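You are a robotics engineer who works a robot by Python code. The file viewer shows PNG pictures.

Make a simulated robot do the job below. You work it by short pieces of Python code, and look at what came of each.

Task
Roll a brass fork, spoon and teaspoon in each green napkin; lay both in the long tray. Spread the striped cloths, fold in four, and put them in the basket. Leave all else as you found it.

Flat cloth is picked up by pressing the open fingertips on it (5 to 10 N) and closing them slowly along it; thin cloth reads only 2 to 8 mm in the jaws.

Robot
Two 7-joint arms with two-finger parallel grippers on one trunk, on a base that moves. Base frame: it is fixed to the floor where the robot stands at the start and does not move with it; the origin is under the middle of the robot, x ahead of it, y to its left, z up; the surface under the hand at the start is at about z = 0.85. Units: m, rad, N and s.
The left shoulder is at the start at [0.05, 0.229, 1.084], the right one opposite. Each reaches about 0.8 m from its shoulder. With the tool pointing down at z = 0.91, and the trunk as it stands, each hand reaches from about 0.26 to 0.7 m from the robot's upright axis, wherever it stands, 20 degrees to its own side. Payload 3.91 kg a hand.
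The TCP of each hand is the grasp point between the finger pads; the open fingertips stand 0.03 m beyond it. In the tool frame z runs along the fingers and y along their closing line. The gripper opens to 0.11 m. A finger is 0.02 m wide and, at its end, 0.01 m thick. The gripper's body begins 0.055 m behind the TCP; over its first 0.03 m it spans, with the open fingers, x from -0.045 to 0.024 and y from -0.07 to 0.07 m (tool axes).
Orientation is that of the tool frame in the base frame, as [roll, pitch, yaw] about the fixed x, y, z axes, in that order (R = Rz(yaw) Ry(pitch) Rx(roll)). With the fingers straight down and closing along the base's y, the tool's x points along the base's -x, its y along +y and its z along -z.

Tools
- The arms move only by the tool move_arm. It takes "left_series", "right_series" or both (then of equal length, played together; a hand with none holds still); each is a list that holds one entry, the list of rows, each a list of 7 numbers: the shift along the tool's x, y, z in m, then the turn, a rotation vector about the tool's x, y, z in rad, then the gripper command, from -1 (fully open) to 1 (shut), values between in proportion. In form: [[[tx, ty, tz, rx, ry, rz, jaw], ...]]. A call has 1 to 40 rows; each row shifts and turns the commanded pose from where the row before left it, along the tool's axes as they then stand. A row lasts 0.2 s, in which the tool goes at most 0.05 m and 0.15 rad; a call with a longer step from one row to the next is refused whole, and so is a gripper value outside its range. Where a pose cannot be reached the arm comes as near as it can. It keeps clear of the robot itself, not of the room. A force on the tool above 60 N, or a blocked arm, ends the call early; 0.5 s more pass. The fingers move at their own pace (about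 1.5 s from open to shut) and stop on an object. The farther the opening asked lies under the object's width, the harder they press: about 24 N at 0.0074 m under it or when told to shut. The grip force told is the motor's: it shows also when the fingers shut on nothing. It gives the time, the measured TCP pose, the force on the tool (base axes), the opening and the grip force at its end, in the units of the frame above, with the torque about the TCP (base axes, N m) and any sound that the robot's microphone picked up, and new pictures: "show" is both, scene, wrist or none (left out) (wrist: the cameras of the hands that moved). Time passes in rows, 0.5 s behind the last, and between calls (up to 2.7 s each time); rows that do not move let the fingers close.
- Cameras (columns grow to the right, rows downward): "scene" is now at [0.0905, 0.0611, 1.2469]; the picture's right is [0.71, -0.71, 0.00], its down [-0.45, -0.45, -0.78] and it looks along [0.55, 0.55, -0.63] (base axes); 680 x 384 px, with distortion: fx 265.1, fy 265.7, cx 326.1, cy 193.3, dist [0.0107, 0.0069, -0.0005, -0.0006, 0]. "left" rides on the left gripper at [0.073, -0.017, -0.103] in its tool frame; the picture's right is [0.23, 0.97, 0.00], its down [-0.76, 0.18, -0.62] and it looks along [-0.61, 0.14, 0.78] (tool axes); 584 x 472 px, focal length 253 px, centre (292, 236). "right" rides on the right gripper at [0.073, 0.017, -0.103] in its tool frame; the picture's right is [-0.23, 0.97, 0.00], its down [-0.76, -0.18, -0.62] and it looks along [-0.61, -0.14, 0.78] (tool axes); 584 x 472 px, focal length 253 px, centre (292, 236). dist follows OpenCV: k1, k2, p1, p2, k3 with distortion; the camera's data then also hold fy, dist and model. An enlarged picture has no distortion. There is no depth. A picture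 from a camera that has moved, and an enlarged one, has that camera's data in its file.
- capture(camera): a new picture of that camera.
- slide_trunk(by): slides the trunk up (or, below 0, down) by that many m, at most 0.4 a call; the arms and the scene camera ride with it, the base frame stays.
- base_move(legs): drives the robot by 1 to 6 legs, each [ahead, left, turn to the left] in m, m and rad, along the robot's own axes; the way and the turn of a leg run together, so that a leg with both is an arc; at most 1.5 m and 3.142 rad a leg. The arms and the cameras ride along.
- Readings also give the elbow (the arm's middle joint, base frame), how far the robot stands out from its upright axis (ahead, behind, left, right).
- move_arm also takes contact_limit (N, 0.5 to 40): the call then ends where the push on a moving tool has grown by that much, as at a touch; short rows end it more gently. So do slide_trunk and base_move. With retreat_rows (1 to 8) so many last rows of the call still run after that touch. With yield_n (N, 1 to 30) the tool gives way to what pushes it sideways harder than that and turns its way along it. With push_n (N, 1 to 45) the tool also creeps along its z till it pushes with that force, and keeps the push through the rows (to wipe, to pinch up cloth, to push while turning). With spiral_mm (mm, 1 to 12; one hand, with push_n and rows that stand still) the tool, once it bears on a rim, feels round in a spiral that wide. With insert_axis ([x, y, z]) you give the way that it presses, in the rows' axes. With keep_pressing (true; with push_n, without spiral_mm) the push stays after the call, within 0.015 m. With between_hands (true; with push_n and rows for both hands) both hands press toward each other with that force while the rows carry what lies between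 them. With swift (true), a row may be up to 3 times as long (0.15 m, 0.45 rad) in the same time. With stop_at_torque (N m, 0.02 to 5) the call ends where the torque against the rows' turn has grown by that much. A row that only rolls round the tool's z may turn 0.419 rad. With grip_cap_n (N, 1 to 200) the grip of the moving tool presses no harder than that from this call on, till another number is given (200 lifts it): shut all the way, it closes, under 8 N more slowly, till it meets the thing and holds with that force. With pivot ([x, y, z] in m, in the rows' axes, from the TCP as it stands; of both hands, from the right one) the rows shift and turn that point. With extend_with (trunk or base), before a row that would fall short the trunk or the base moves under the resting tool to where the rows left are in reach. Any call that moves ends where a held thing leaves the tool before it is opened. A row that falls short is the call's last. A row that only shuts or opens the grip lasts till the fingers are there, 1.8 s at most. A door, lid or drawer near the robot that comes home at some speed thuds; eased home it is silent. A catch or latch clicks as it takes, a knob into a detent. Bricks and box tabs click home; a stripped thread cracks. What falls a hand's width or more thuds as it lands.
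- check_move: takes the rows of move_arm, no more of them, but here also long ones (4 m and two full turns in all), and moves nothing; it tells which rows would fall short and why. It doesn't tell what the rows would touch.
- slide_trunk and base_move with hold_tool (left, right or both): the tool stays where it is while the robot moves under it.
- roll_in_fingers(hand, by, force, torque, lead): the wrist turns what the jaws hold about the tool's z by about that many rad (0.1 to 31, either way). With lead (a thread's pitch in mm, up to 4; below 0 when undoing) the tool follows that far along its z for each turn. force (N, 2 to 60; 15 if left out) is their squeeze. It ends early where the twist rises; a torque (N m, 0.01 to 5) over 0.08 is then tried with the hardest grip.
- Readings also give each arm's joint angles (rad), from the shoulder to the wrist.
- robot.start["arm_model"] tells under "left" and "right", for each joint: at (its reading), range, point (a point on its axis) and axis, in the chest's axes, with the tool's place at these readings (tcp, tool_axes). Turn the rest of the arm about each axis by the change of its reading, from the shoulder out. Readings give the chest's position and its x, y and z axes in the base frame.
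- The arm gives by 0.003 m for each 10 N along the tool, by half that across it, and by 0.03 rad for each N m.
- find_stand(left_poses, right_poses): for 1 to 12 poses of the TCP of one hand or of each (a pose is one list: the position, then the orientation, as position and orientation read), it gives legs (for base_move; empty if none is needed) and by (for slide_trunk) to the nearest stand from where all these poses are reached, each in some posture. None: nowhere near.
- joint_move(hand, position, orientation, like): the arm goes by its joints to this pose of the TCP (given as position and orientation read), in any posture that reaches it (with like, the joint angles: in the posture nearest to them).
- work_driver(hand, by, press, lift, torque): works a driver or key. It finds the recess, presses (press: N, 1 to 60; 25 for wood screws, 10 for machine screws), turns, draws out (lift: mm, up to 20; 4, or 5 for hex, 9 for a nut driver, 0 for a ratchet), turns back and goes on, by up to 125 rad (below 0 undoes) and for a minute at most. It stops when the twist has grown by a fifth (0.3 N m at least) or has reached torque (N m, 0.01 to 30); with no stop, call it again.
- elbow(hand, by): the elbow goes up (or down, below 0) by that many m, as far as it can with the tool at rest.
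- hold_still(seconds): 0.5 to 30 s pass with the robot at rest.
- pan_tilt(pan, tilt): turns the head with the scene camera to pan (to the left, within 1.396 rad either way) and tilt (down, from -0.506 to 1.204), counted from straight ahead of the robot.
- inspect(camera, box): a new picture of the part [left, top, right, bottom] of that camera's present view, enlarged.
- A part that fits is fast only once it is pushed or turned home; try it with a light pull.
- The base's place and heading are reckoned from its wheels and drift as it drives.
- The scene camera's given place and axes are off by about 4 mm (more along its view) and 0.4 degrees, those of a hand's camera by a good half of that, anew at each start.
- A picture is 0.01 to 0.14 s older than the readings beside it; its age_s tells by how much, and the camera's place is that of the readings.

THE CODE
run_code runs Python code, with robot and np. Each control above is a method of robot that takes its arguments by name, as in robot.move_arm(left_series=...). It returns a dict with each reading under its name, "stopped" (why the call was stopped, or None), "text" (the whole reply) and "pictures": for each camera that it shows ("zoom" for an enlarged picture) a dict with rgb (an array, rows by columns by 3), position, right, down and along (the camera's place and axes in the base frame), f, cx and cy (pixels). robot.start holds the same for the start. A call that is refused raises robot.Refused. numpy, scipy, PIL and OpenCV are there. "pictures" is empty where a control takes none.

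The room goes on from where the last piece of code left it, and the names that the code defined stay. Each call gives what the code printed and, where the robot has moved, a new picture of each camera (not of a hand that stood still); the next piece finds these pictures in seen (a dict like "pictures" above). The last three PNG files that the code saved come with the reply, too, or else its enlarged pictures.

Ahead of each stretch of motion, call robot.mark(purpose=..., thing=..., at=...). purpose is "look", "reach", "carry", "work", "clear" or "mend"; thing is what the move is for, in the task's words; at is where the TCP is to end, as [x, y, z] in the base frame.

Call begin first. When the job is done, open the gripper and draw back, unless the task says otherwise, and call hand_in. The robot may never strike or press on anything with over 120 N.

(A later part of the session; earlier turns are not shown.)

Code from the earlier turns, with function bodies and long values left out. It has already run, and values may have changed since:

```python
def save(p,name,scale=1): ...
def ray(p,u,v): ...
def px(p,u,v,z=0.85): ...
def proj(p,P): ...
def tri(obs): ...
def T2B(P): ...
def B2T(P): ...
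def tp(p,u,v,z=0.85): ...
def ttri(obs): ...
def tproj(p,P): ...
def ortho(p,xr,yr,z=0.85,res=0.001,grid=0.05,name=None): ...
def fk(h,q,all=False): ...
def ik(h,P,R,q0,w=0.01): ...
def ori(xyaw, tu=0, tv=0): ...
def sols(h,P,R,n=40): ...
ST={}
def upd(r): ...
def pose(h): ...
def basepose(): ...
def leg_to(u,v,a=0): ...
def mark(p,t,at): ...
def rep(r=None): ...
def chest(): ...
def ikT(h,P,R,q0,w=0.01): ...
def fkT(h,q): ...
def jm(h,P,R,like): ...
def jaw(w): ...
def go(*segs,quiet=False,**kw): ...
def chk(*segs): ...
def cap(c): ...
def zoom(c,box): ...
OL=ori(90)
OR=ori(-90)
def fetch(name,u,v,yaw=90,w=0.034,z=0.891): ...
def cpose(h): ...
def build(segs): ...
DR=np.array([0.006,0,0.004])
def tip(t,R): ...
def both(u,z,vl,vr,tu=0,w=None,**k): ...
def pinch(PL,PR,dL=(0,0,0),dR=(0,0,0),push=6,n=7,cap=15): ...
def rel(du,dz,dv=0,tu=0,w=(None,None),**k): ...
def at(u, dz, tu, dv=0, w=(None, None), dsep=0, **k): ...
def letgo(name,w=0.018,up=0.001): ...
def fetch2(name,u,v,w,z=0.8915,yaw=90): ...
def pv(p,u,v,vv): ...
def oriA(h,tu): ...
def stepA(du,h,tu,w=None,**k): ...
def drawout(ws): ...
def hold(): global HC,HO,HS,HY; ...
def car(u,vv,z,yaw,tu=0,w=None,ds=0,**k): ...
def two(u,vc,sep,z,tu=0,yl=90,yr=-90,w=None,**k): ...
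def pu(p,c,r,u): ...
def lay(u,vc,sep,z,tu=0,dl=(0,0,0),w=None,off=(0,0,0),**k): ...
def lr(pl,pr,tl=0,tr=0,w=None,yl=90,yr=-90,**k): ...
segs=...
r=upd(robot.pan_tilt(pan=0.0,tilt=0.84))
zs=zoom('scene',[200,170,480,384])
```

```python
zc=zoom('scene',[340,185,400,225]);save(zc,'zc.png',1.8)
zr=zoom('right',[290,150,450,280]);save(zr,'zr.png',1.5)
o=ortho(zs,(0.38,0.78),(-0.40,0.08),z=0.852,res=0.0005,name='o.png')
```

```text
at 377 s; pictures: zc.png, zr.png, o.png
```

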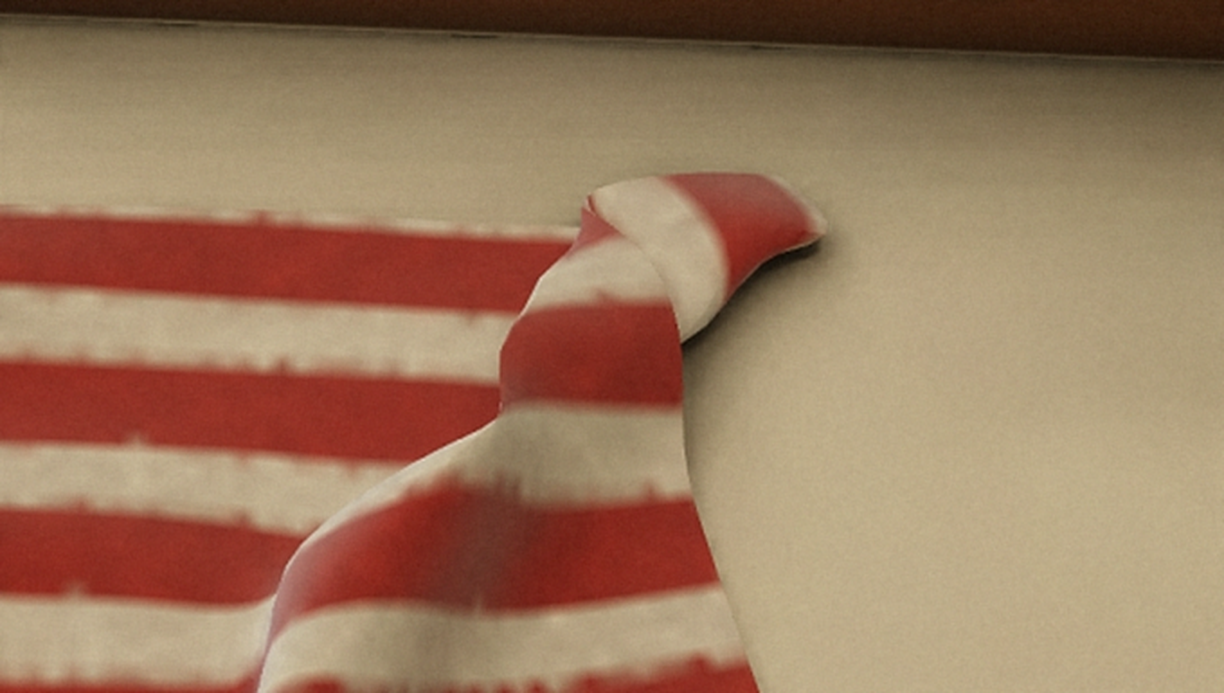

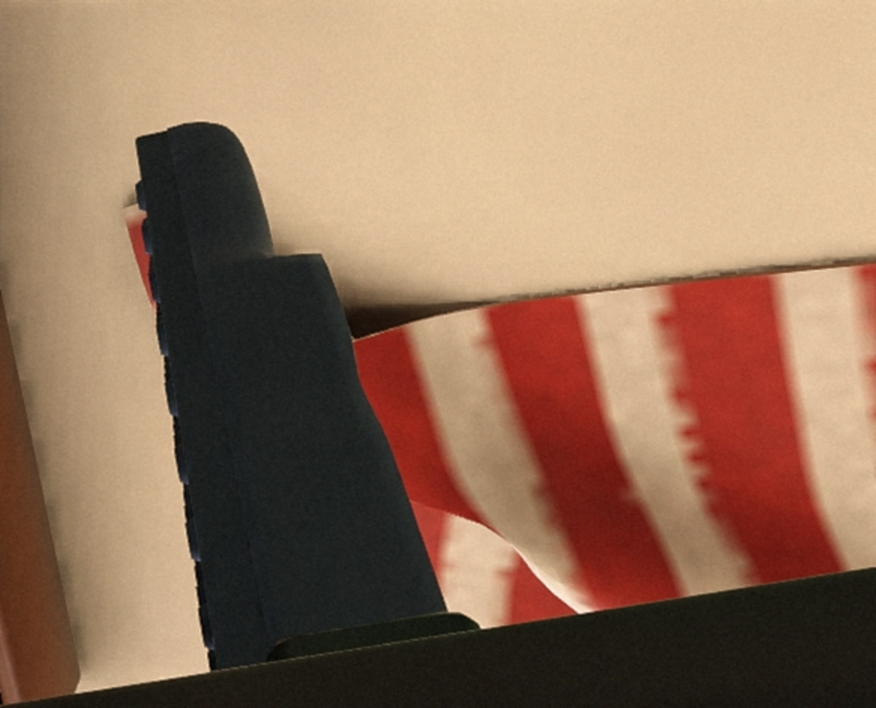

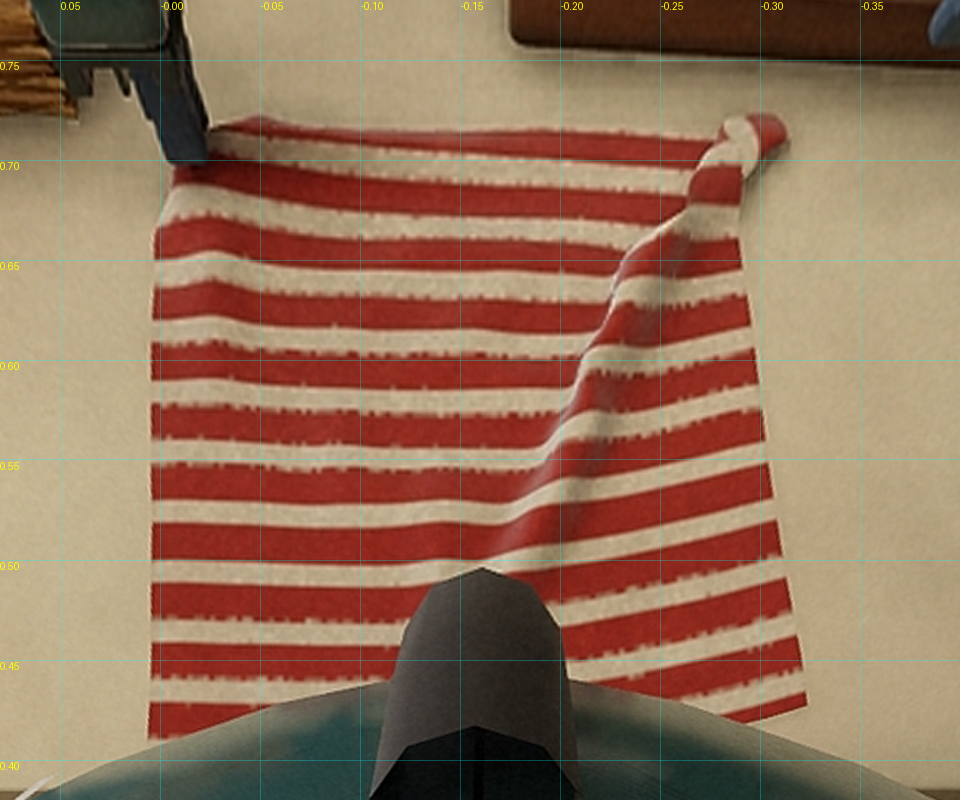

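```python
for c,r_ in ((485,305),(575,295),(657,286),(775,272),(858,266)): print('R edge',tp(zr,c/1.5,r_/1.5,0.855))
for c,r_ in ((683,405),(692,498),(720,583),(750,655)): print('S edge',tp(zc,c/1.8,r_/1.8,0.853))
print(ttri([(zr,410/1.5,325/1.5),(zc,683/1.8,405/1.8)]),ttri([(zr,485/1.5,305/1.5),(zc,692/1.8,498/1.8)]),ttri([(zr,575/1.5,295/1.5),(zc,720/1.8,583/1.8)]))
print('tip',ttri([(zr,125/1.5,207/1.5),(zc,826/1.8,228/1.8)]))
```

```text
R edge [ 0.6668 -0.2875  0.855 ]
R edge [ 0.6521 -0.2897  0.855 ]
R edge [ 0.6394 -0.2915  0.855 ]
R edge [ 0.6223 -0.2942  0.855 ]
R edge [ 0.6109 -0.2953  0.855 ]
S edge [ 0.6765 -0.2899  0.853 ]
S edge [ 0.6596 -0.2892  0.853 ]
S edge [ 0.6446 -0.2912  0.853 ]
S edge [ 0.6322 -0.2938  0.853 ]
(array([ 0.6767, -0.2876,  0.8575]), [array([10.2, -8.5]), array([ -6.7, -11.4])]) (array([ 0.6645, -0.288 ,  0.8515]), [array([10.6, -8.9]), array([ -7.5, -11.5])]) (array([ 0.6496, -0.29  ,  0.8511]), [array([11.2, -9.5]), array([ -8.2, -11.6])])
tip (array([ 0.7226, -0.3136,  0.8517]), [array([ 26.3, -21.4]), array([-14. , -30.8])])
at 377 s; pictures: none, as the robot has not moved
```

```python
mark('work','red striped cloth',(0.626,-0.32,0.883))
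go(dict(R=((0.660,-0.295,0.915),OR,0.0),n=6),dict(R=((0.652,-0.2845,0.892),OR,0.0),n=3),quiet=True)
go(dict(R=((0.652,-0.2845,0.887),OR,0.0),n=1),dict(R=(None,),n=3),push_n=3,quiet=True)
a,_=cpose('right')
go(dict(R=(a+[-0.026,-0.037,0],),n=8),push_n=3)
zs=zoom('scene',[200,170,480,384]);o=ortho(zs,(0.38,0.78),(-0.40,0.08),z=0.852,res=0.0005,name='o.png')
zr=zoom('right',[100,100,400,342]);save(zr,'zr.png',1.3)
```

```text
left [ 0.6913 -0.0231  0.8964] xyaw 90 z [ 0. -0. -1.] w 0.0026 g 5.3 F [-0.6 -0.3  0.4] q [ 1.41  0.45 -1.76  1.26  1.51 -1.28 -0.73]
right [ 0.6262 -0.3206  0.8856] xyaw -90 z [ 0.01 -0.   -1.  ] w 0.0 g 18.6 F [0.8 0.1 1.5] q [ 1.52  0.56 -1.97  1.59  1.51 -1.14 -0.52]
  > right joints allow a turn about the tool's z of: [3.491, -2.443]
at 382 s; pictures: scene, right, o.png, zr.png
```

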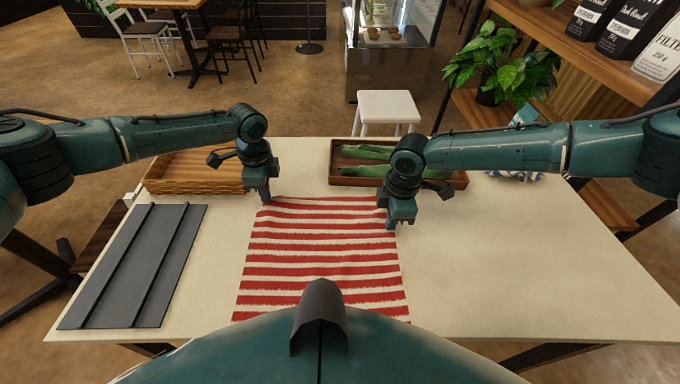

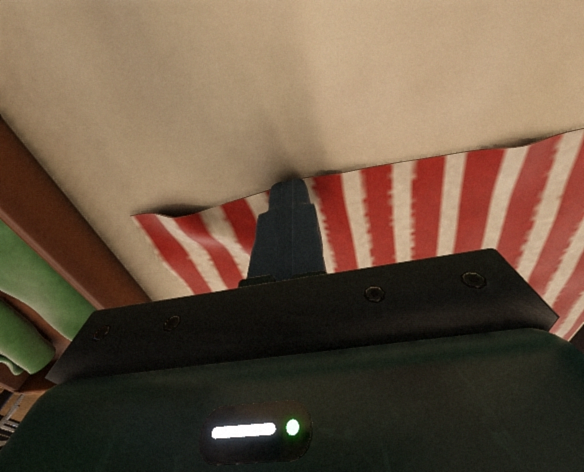

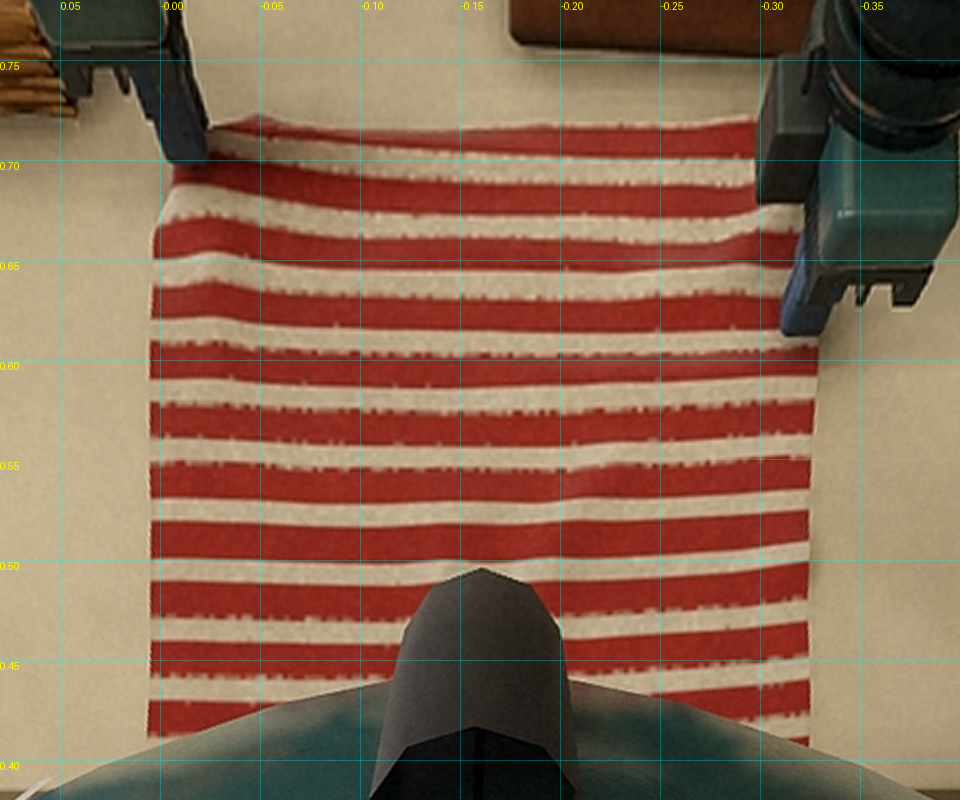

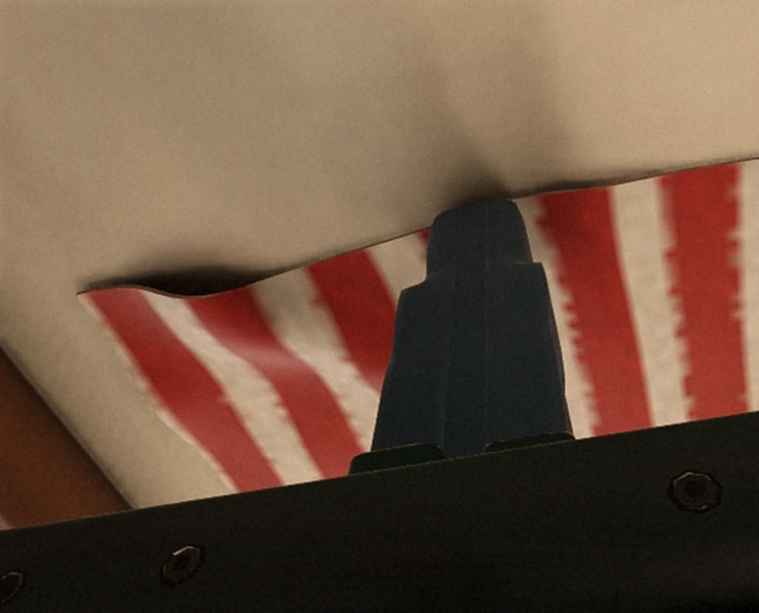

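```python
mark('clear','red striped cloth',(0.70,-0.022,0.93))
go(dict(L=((0.692,-0.022,0.887),OL,0.0),R=((0.624,-0.321,0.90),OR,0.0),n=2),dict(L=((0.699,-0.022,0.887),OL,0.028),R=((0.61,-0.321,0.925),OR,0.023),n=4,ramp=True),dict(L=((0.702,-0.021,0.925),OL,0.028),R=((0.57,-0.32,0.93),OR,0.023),n=3),quiet=True)
mark('reach','red striped cloth',(0.407,-0.015,0.88))
go(dict(L=((0.62,-0.019,0.94),OL,0.023),R=((0.52,-0.319,0.935),OR,0.023),n=3),dict(L=((0.408,-0.016,0.925),OL,0.023),R=((0.416,-0.316,0.93),OR,0.023),n=7))
zs=zoom('scene',[200,170,480,384]);o=ortho(zs,(0.38,0.78),(-0.40,0.08),z=0.852,res=0.0005,name='o.png')
zl=zoom('left',[200,90,380,236]);save(zl,'zl.png',1.2);zr=zoom('right',[200,90,380,236]);save(zr,'zr.png',1.2)
```

```text
left [ 0.4075 -0.0149  0.9253] xyaw 90 z [-0. -0. -1.] w 0.0233 g 0.0 F [-0.3 -0.1  0.1] q [ 1.41  0.84 -1.9   2.44  1.15 -1.37  0.09]
right [ 0.4157 -0.3156  0.9305] xyaw -90 z [-0.  0. -1.] w 0.0229 g 0.1 F [ 0.3 -0.3 -0.6] q [ 1.6   0.76 -2.06  2.42  1.22 -1.25  0.14]
  > left joints allow a turn about the tool's z of: [3.316, -3.316]
  > right joints allow a turn about the tool's z of: [2.967, -3.316]
at 387 s; pictures: scene, right, left, o.png, zl.png, zr.png
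```

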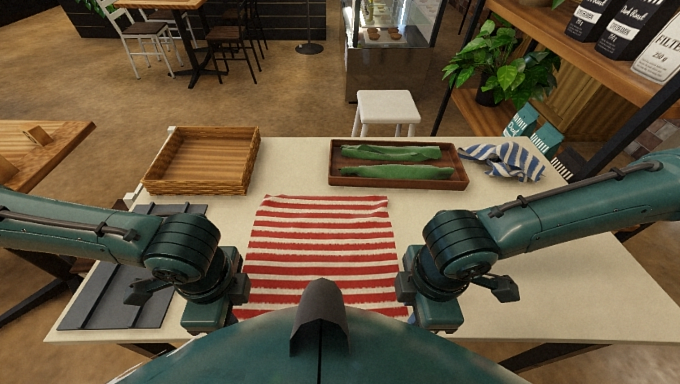

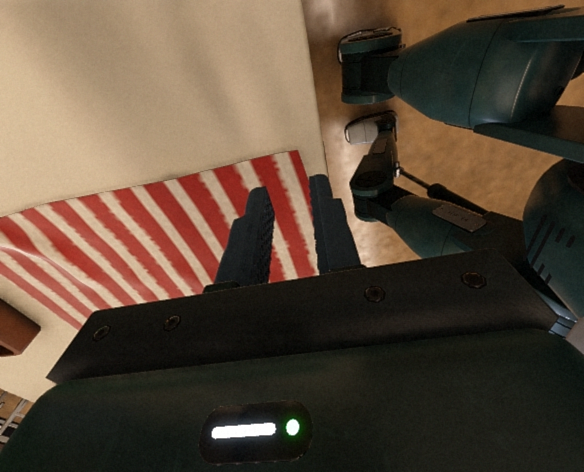

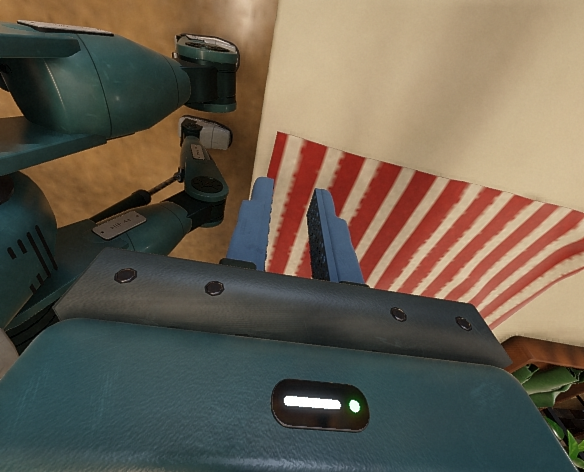

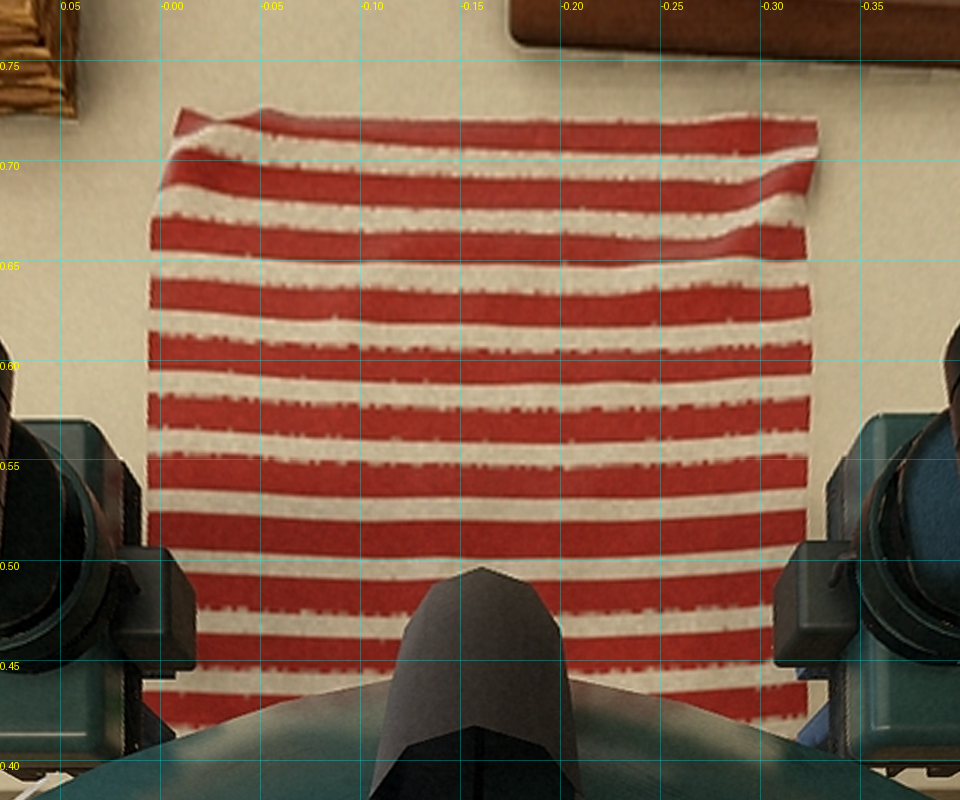

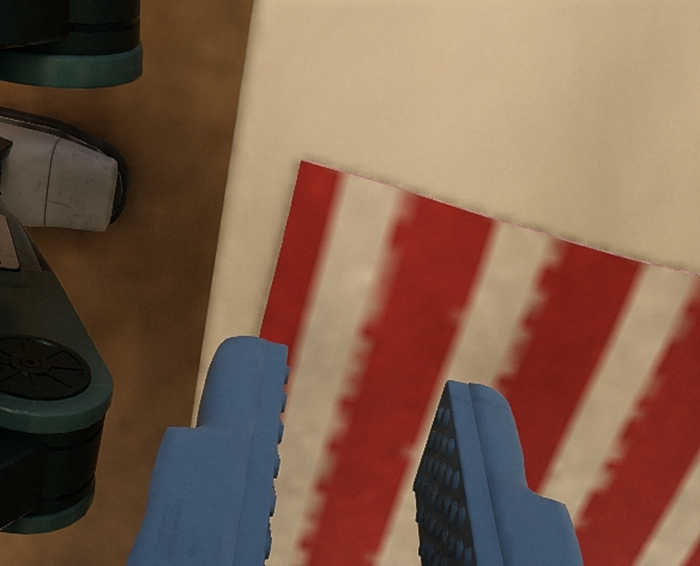

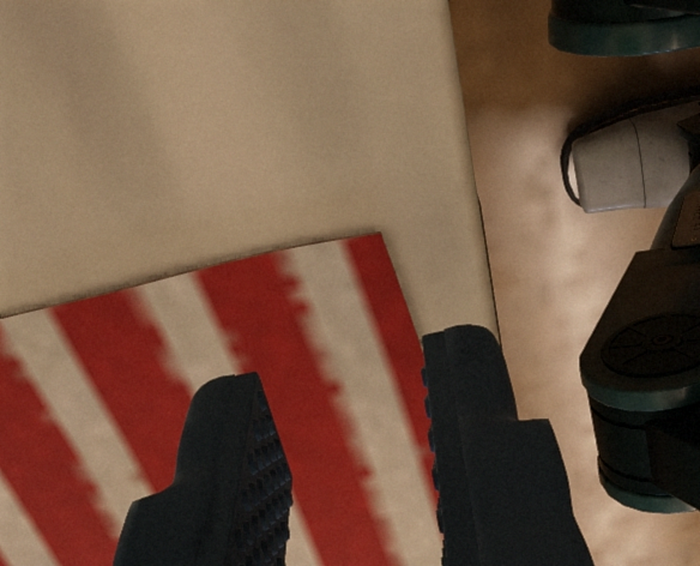

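```python
print('NL',tp(zl,301/1.2,160/1.2,0.8515),tp(zl,259/1.2,335/1.2,0.8515),'edge',tp(zl,228/1.2,180/1.2,0.85))
print('NR',tp(zr,381/1.2,232/1.2,0.8555),tp(zr,420/1.2,335/1.2,0.8555),'edge',tp(zr,475/1.2,180/1.2,0.854))
zf=zoom('scene',[250,180,400,260]);save(zf,'zf.png',2)
```

```text
NL [0.3925 0.007  0.8515] [ 0.3907 -0.0269  0.8515] edge [0.3806 0.0003 0.85  ]
NR [ 0.4086 -0.3239  0.8555] [ 0.4054 -0.3023  0.8555] edge [ 0.3903 -0.3287  0.854 ]
at 387 s; pictures: zf.png
```

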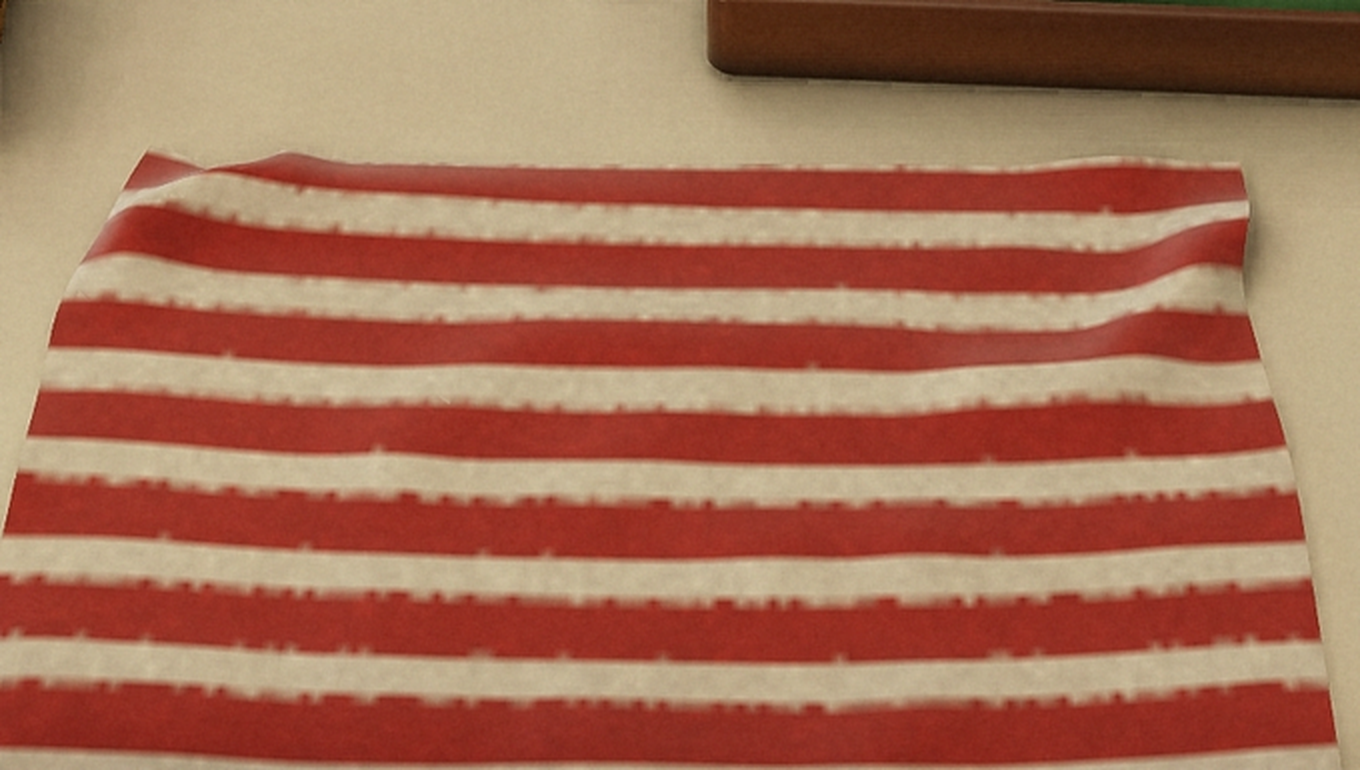

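```python
go(dict(L=((0.4062,-0.008,0.892),OL,0.023),R=((0.4208,-0.308,0.896),OR,0.023),n=3),quiet=True)
pinch(np.array((0.4062,-0.008,0.8845)),np.array((0.4208,-0.308,0.8885)),dL=(0.011,0,0),dR=(0.011,0,0),push=6,n=7,cap=22)
zl=zoom('left',[230,130,360,236]);save(zl,'zl.png',1.0);zr=zoom('right',[225,130,355,236]);save(zr,'zr.png',1.0)
```

```text
left [ 0.4169 -0.0089  0.8808] xyaw 90 z [-0. -0. -1.] w 0.0 g 18.7 F [-1.7 -0.6  4.3] q [ 1.32  0.84 -1.96  2.34  1.04 -1.3   0.04]
right [ 0.4308 -0.3071  0.8836] xyaw -90 z [-0. -0. -1.] w 0.0 g 19.0 F [-1.9 -1.5  8.7] q [ 1.49  0.69 -2.09  2.28  1.13 -1.19  0.12]
  > left joints allow a turn about the tool's z of: [3.316, -3.142]
  > right joints allow a turn about the tool's z of: [3.491, -3.316]
at 392 s; pictures: scene, right, left, zl.png, zr.png
```

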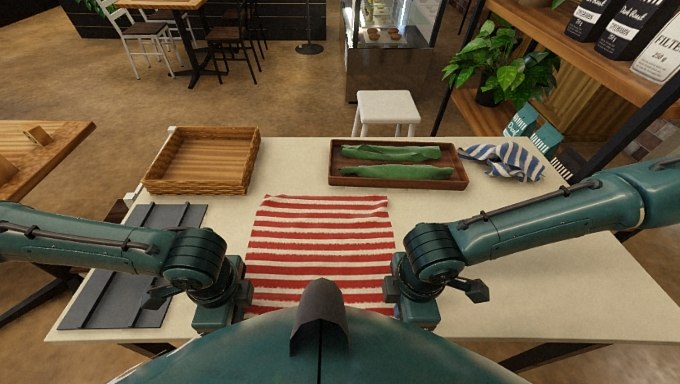

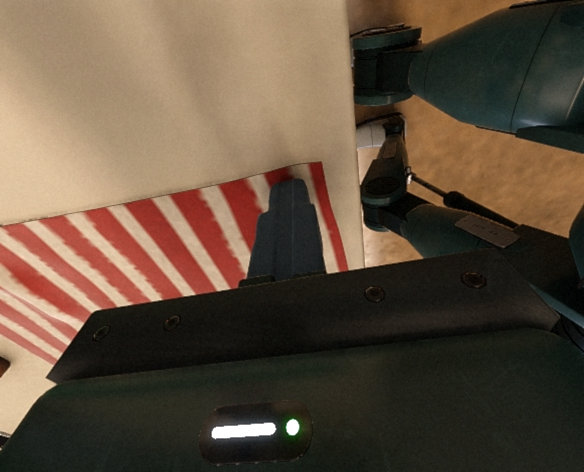

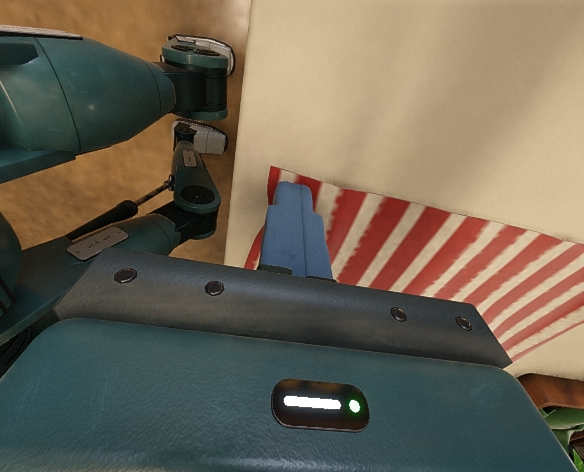

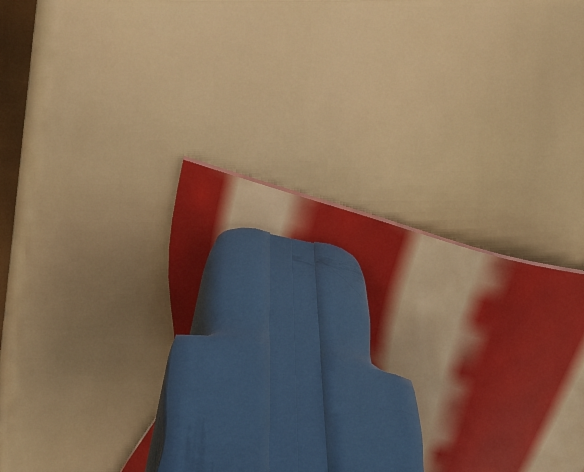

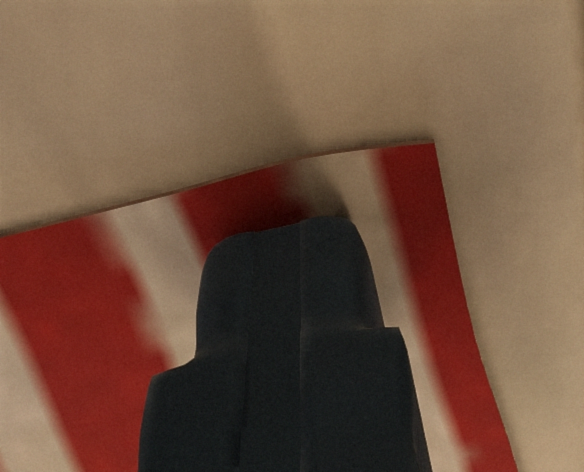

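```python
print('NL',tp(zl,184,159,0.8515),tp(zl,169,250,0.8515),tp(zl,174,330,0.8515),tp(zl,125,468,0.8515))
print('NR',tp(zr,434,143,0.8545),tp(zr,465,300,0.8545),tp(zr,513,465,0.8545))
print(ST['left_mean force'],ST['right_mean force'],ST['left_wrist_torque'],ST['right_wrist_torque'])
```

```text
NL [0.401  0.0075 0.8515] [ 0.4014 -0.0051  0.8515] [ 0.4041 -0.0169  0.8515] [ 0.4011 -0.0422  0.8515]
NR [ 0.4096 -0.3229  0.8545] [ 0.4089 -0.3003  0.8545] [ 0.4057 -0.2707  0.8545]
[-1.59, -0.84, 5.35] [-1.43, -1.27, 5.59] [0.04, -0.04, 0.01] [-0.02, 0.03, -0.01]
at 392 s; pictures: none, as the robot has not moved
```

```python
mark('mend','red striped cloth',(0.43,-0.008,0.88))
go(dict(L=((0.418,-0.008,0.887),OL,0.0),R=((0.432,-0.307,0.891),OR,0.0),n=2),dict(L=((0.430,-0.008,0.888),OL,0.044),R=((0.436,-0.307,0.892),OR,0.044),n=4),quiet=True)
pinch(np.array((0.430,-0.008,0.883)),np.array((0.436,-0.307,0.8865)),push=8,n=13,cap=22)
zl=zoom('left',[230,130,360,236]);save(zl,'zl.png',1.0);zr=zoom('right',[225,130,355,236]);save(zr,'zr.png',1.0)
```

```text
left [ 0.4298 -0.0079  0.8807] xyaw 90 z [ 0. -0. -1.] w 0.0026 g 23.9 F [-0.5 -0.1  7.7] q [ 1.32  0.84 -1.94  2.31  1.06 -1.29 -0.01]
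right [ 0.4367 -0.3061  0.8833] xyaw -90 z [ 0.  0. -1.] w 0.0026 g 24.7 F [-1.1 -1.   7.3] q [ 1.48  0.7  -2.08  2.27  1.13 -1.19  0.11]
  > left joints allow a turn about the tool's z of: [3.316, -3.665]
  > right joints allow a turn about the tool's z of: [3.491, -3.316]
at 402 s; pictures: scene, right, left, zl.png, zr.png
```

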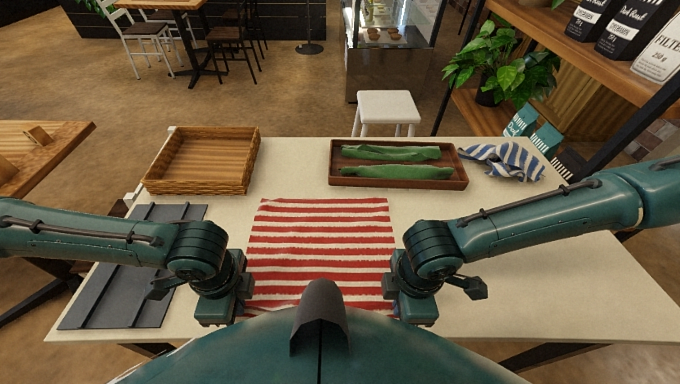

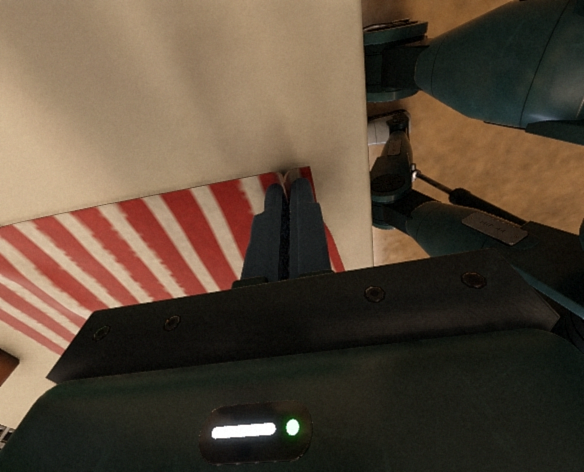

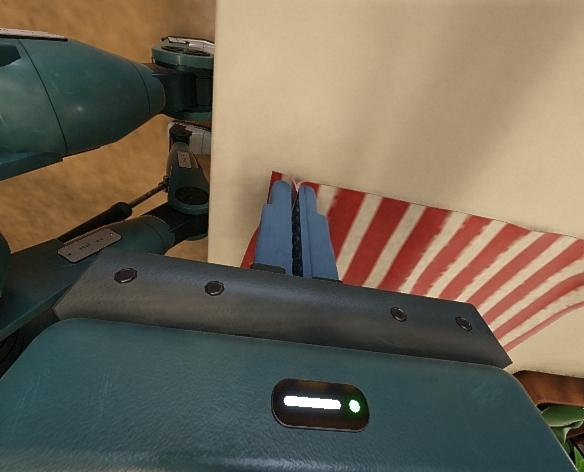

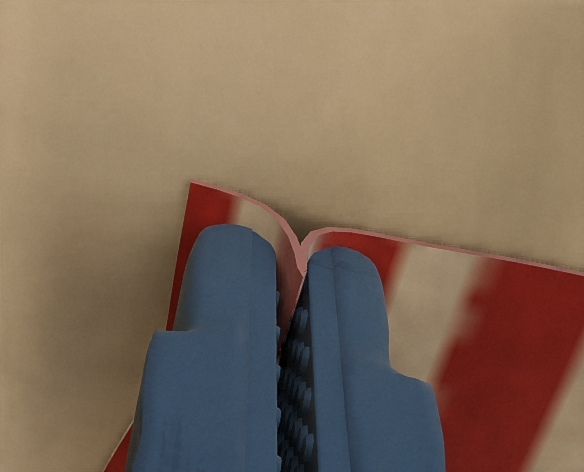

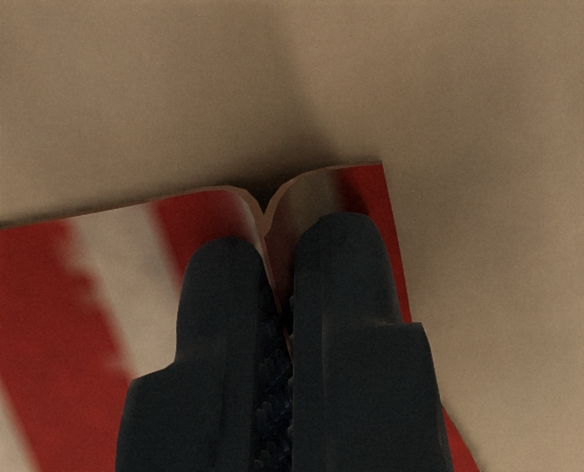

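```python
zf=zoom('scene',[230,180,430,293])
o=ortho(zf,(0.55,0.78),(-0.40,0.08),z=0.852,res=0.0005,name='o0.png')
hold()
mark('work','red striped cloth',(0.655,-0.01,0.895))
vc=HC[1]-0.002
go(car(0.437,HC[1],0.866,0,ds=0.0,n=2),car(0.455,HC[1],0.895,0,n=2),car(0.492,HC[1],0.922,0,n=3),car(0.541,vc,0.935,0,n=3),car(0.59,vc,0.925,0,-3,n=3),car(0.63,vc,0.897,0,-8,n=3),car(0.648,vc,0.872,0,-10,n=3))
zs=zoom('scene',[200,170,480,328]);o=ortho(zs,(0.45,0.78),(-0.40,0.08),z=0.854,res=0.0005,name='o.png')
```

```text
centre [ 0.4303 -0.157   0.85  ] sep 0.298128628748072 yaw 0.18259873532442655
left [ 0.6528 -0.009   0.9005] xyaw 90 z [-0.17  0.01 -0.98] w 0.0026 g 24.1 F [-0.5 -0.  -0.3] q [ 1.4   0.49 -1.74  1.3   1.61 -1.42 -0.76]
right [ 0.6584 -0.3086  0.9043] xyaw -90 z [-0.17  0.   -0.98] w 0.0026 g 23.6 F [-0.4 -0.3 -0.2] q [ 1.48  0.42 -1.87  1.26  1.73 -1.34 -0.76]
  > left joints allow a turn about the tool's z of: [2.094, -3.665]
  > right joints allow a turn about the tool's z of: [3.84, -2.094]
at 406 s; pictures: scene, right, left, o0.png, o.png
```

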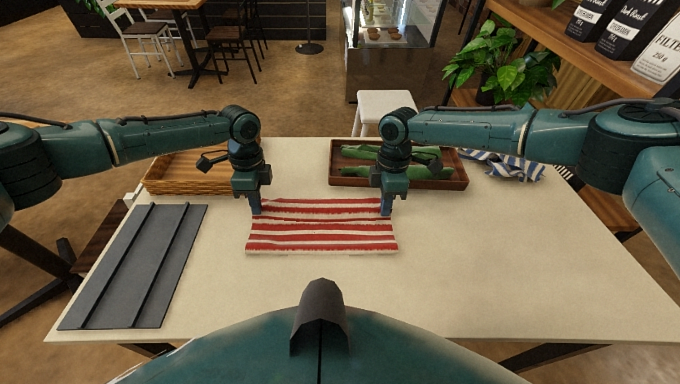

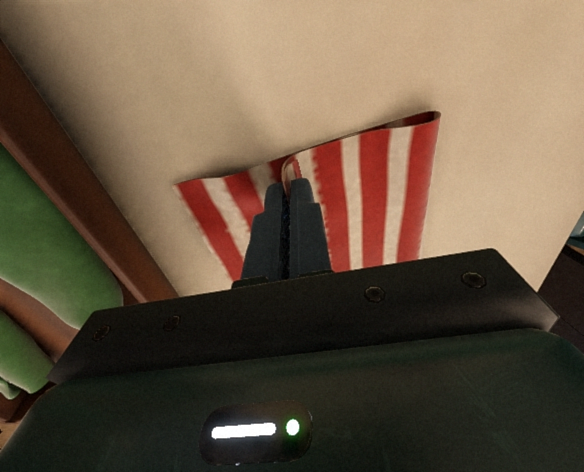

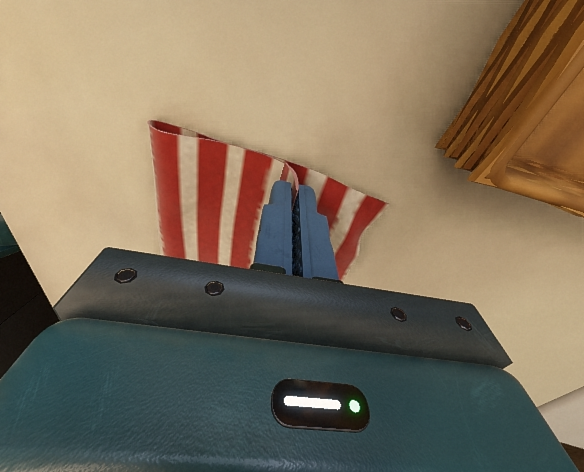

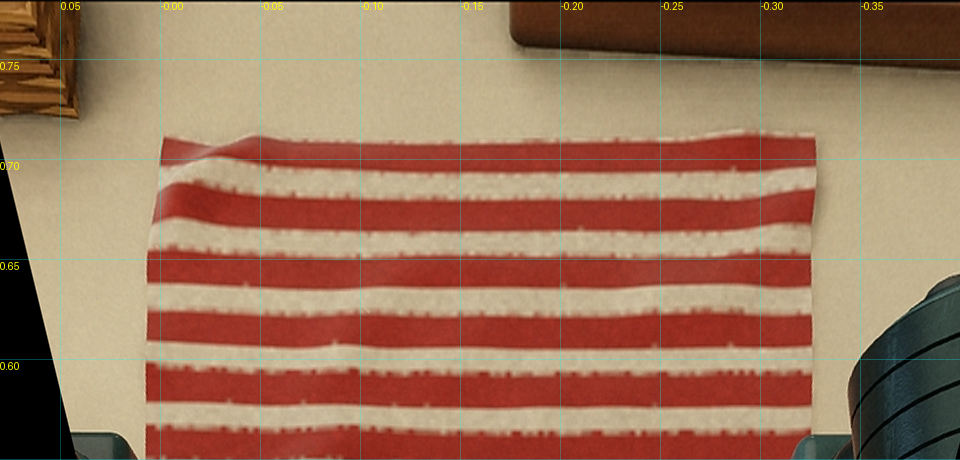

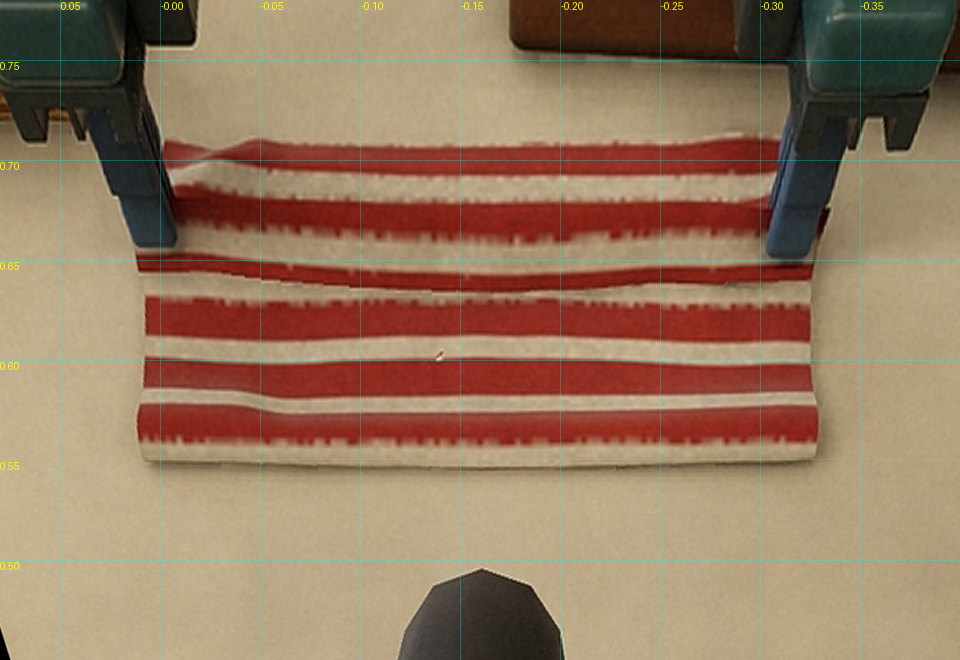

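```python
mark('clear','red striped cloth',(0.67,-0.01,0.94))
go(car(0.652,vc,0.868,0,-18,n=2),car(0.660,vc,0.872,0,-18,w=0.03,n=4,ramp=True),car(0.672,vc,0.91,0,-8,w=0.03,n=3))
zs=zoom('scene',[200,170,480,328]);o=ortho(zs,(0.45,0.78),(-0.40,0.08),z=0.854,res=0.0005,name='o.png')
```

```text
left [ 0.6772 -0.0099  0.9401] xyaw 90 z [-0.14 -0.   -0.99] w 0.0303 g 0.1 F [0.  0.  0.1] q [ 1.47  0.48 -1.72  1.25  1.65 -1.46 -0.79]
right [ 0.6823 -0.3081  0.9443] xyaw -90 z [-0.14  0.   -0.99] w 0.0303 g 0.0 F [ 0.1 -0.5 -0.4] q [ 1.56  0.4  -1.86  1.21  1.77 -1.39 -0.8 ]
  > left joints allow a turn about the tool's z of: [2.094, -3.84]
  > right joints allow a turn about the tool's z of: [3.84, -2.094]
at 408 s; pictures: scene, right, left, o.png
```

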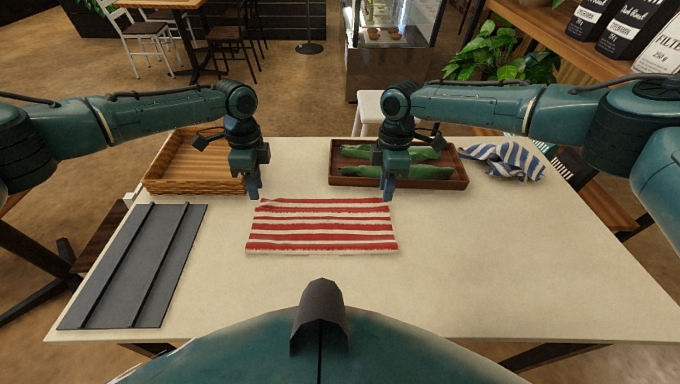

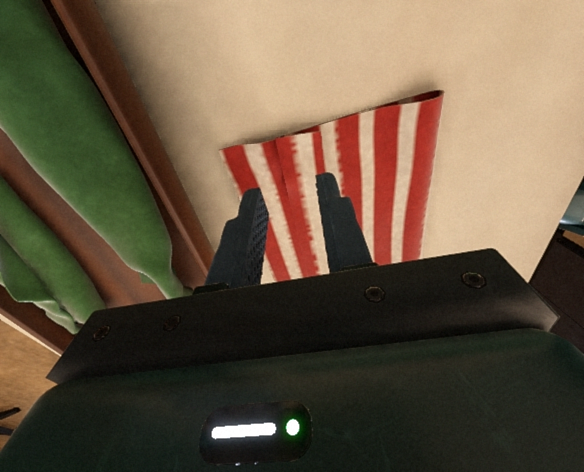

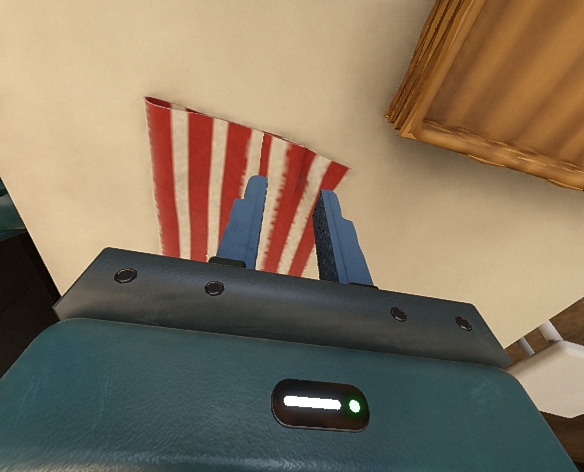

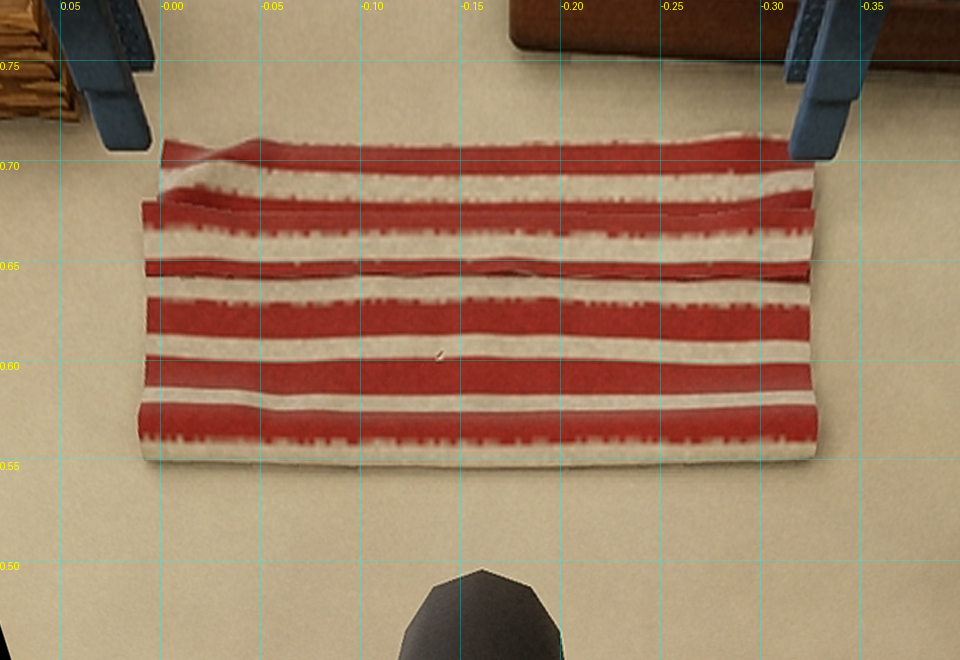

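```python
zl=zoom('left',[230,110,360,215]);save(zl,'zl.png',1.6);zr=zoom('right',[215,100,355,213]);save(zr,'zr.png',1.6)
zc=zoom('scene',[240,190,330,241]);save(zc,'zc.png',1.6)
```

```text
at 408 s; pictures: zl.png, zr.png, zc.png
```

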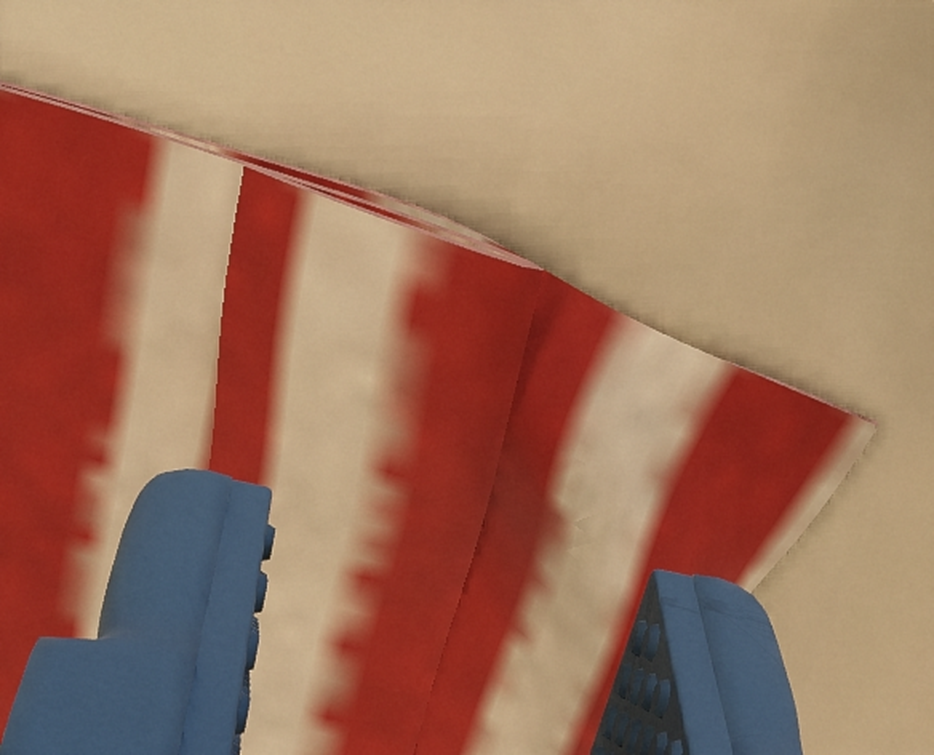

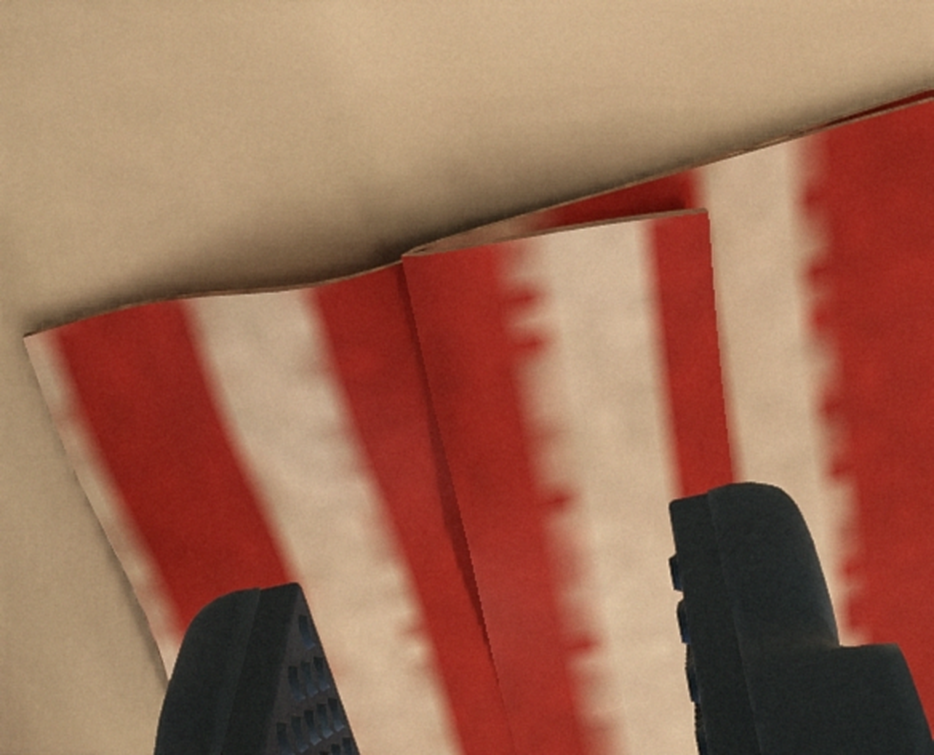

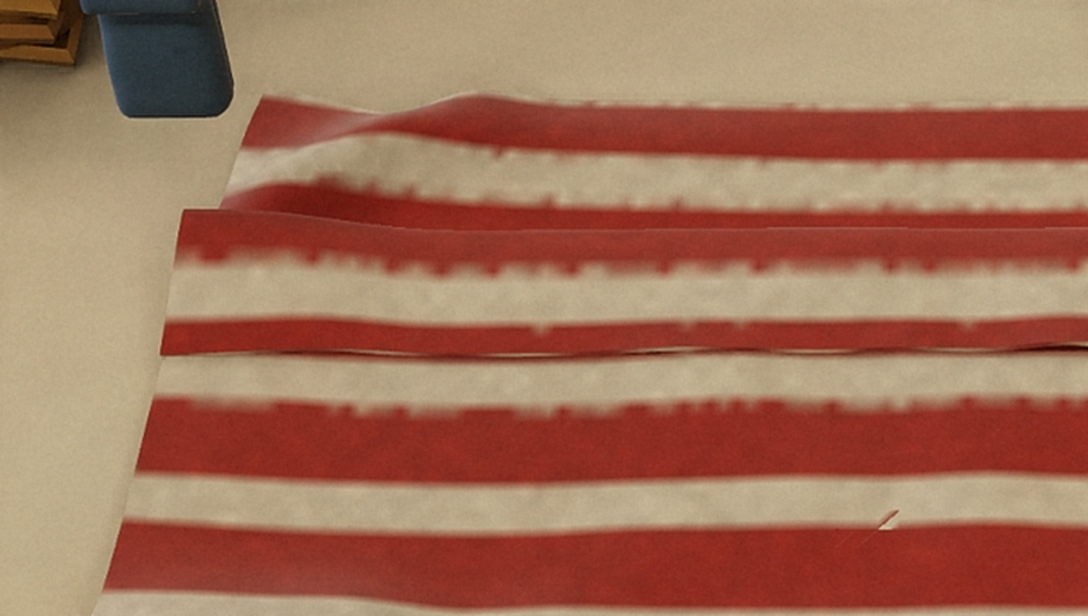

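```python
zd=zoom('scene',[345,195,410,232]);save(zd,'zd.png',1.8)
print('L cuff corner',ttri([(zl,243/1.6,167/1.6),(zc,162/1.6,354/1.6)]))
print('L body ref',ttri([(zl,163/1.6,140/1.6),(zc,153/1.6,397/1.6)]))
print('L hinge',ttri([(zl,541/1.6,269/1.6),(zc,184/1.6,210/1.6)]))
print('L far corner',ttri([(zl,876/1.6,425/1.6),(zc,263/1.6,96/1.6)]))
for nm,(c,r_) in dict(corner=(243,167),hem2=(212,465),hinge=(541,269),far=(876,425)).items(): print('L',nm,tp(zl,c/1.6,r_/1.6,0.855))
for nm,(c,r_) in dict(corner=(706,210),hem2=(738,480),hinge=(403,257),far=(25,336),ref=(808,135)).items(): print('R',nm,tp(zr,c/1.6,r_/1.6,0.858))
```

```text
L cuff corner (array([0.6403, 0.0049, 0.8567]), [array([-2. , -5.5]), array([ 2.5, -1.5])])
L body ref (array([0.6313, 0.0051, 0.855 ]), [array([-3. , -7.9]), array([ 3.7, -2.1])])
L hinge (array([0.6722, 0.0052, 0.8628]), [array([-1.4, -4.1]), array([ 1.8, -1.2])])
L far corner (array([ 0.7105, -0.0033,  0.8545]), [array([-1.9, -4.5]), array([ 1.8, -1.8])])
L corner [0.6405 0.0036 0.855 ]
L hem2 [ 0.6425 -0.0293  0.855 ]
L hinge [0.6725 0.0021 0.855 ]
L far [ 0.711  -0.0038  0.855 ]
R corner [ 0.6442 -0.321   0.858 ]
R hem2 [ 0.6454 -0.2887  0.858 ]
R hinge [ 0.6779 -0.3251  0.858 ]
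R far [ 0.7201 -0.3281  0.858 ]
R ref [ 0.6319 -0.3257  0.858 ]
at 408 s; pictures: zd.png
```

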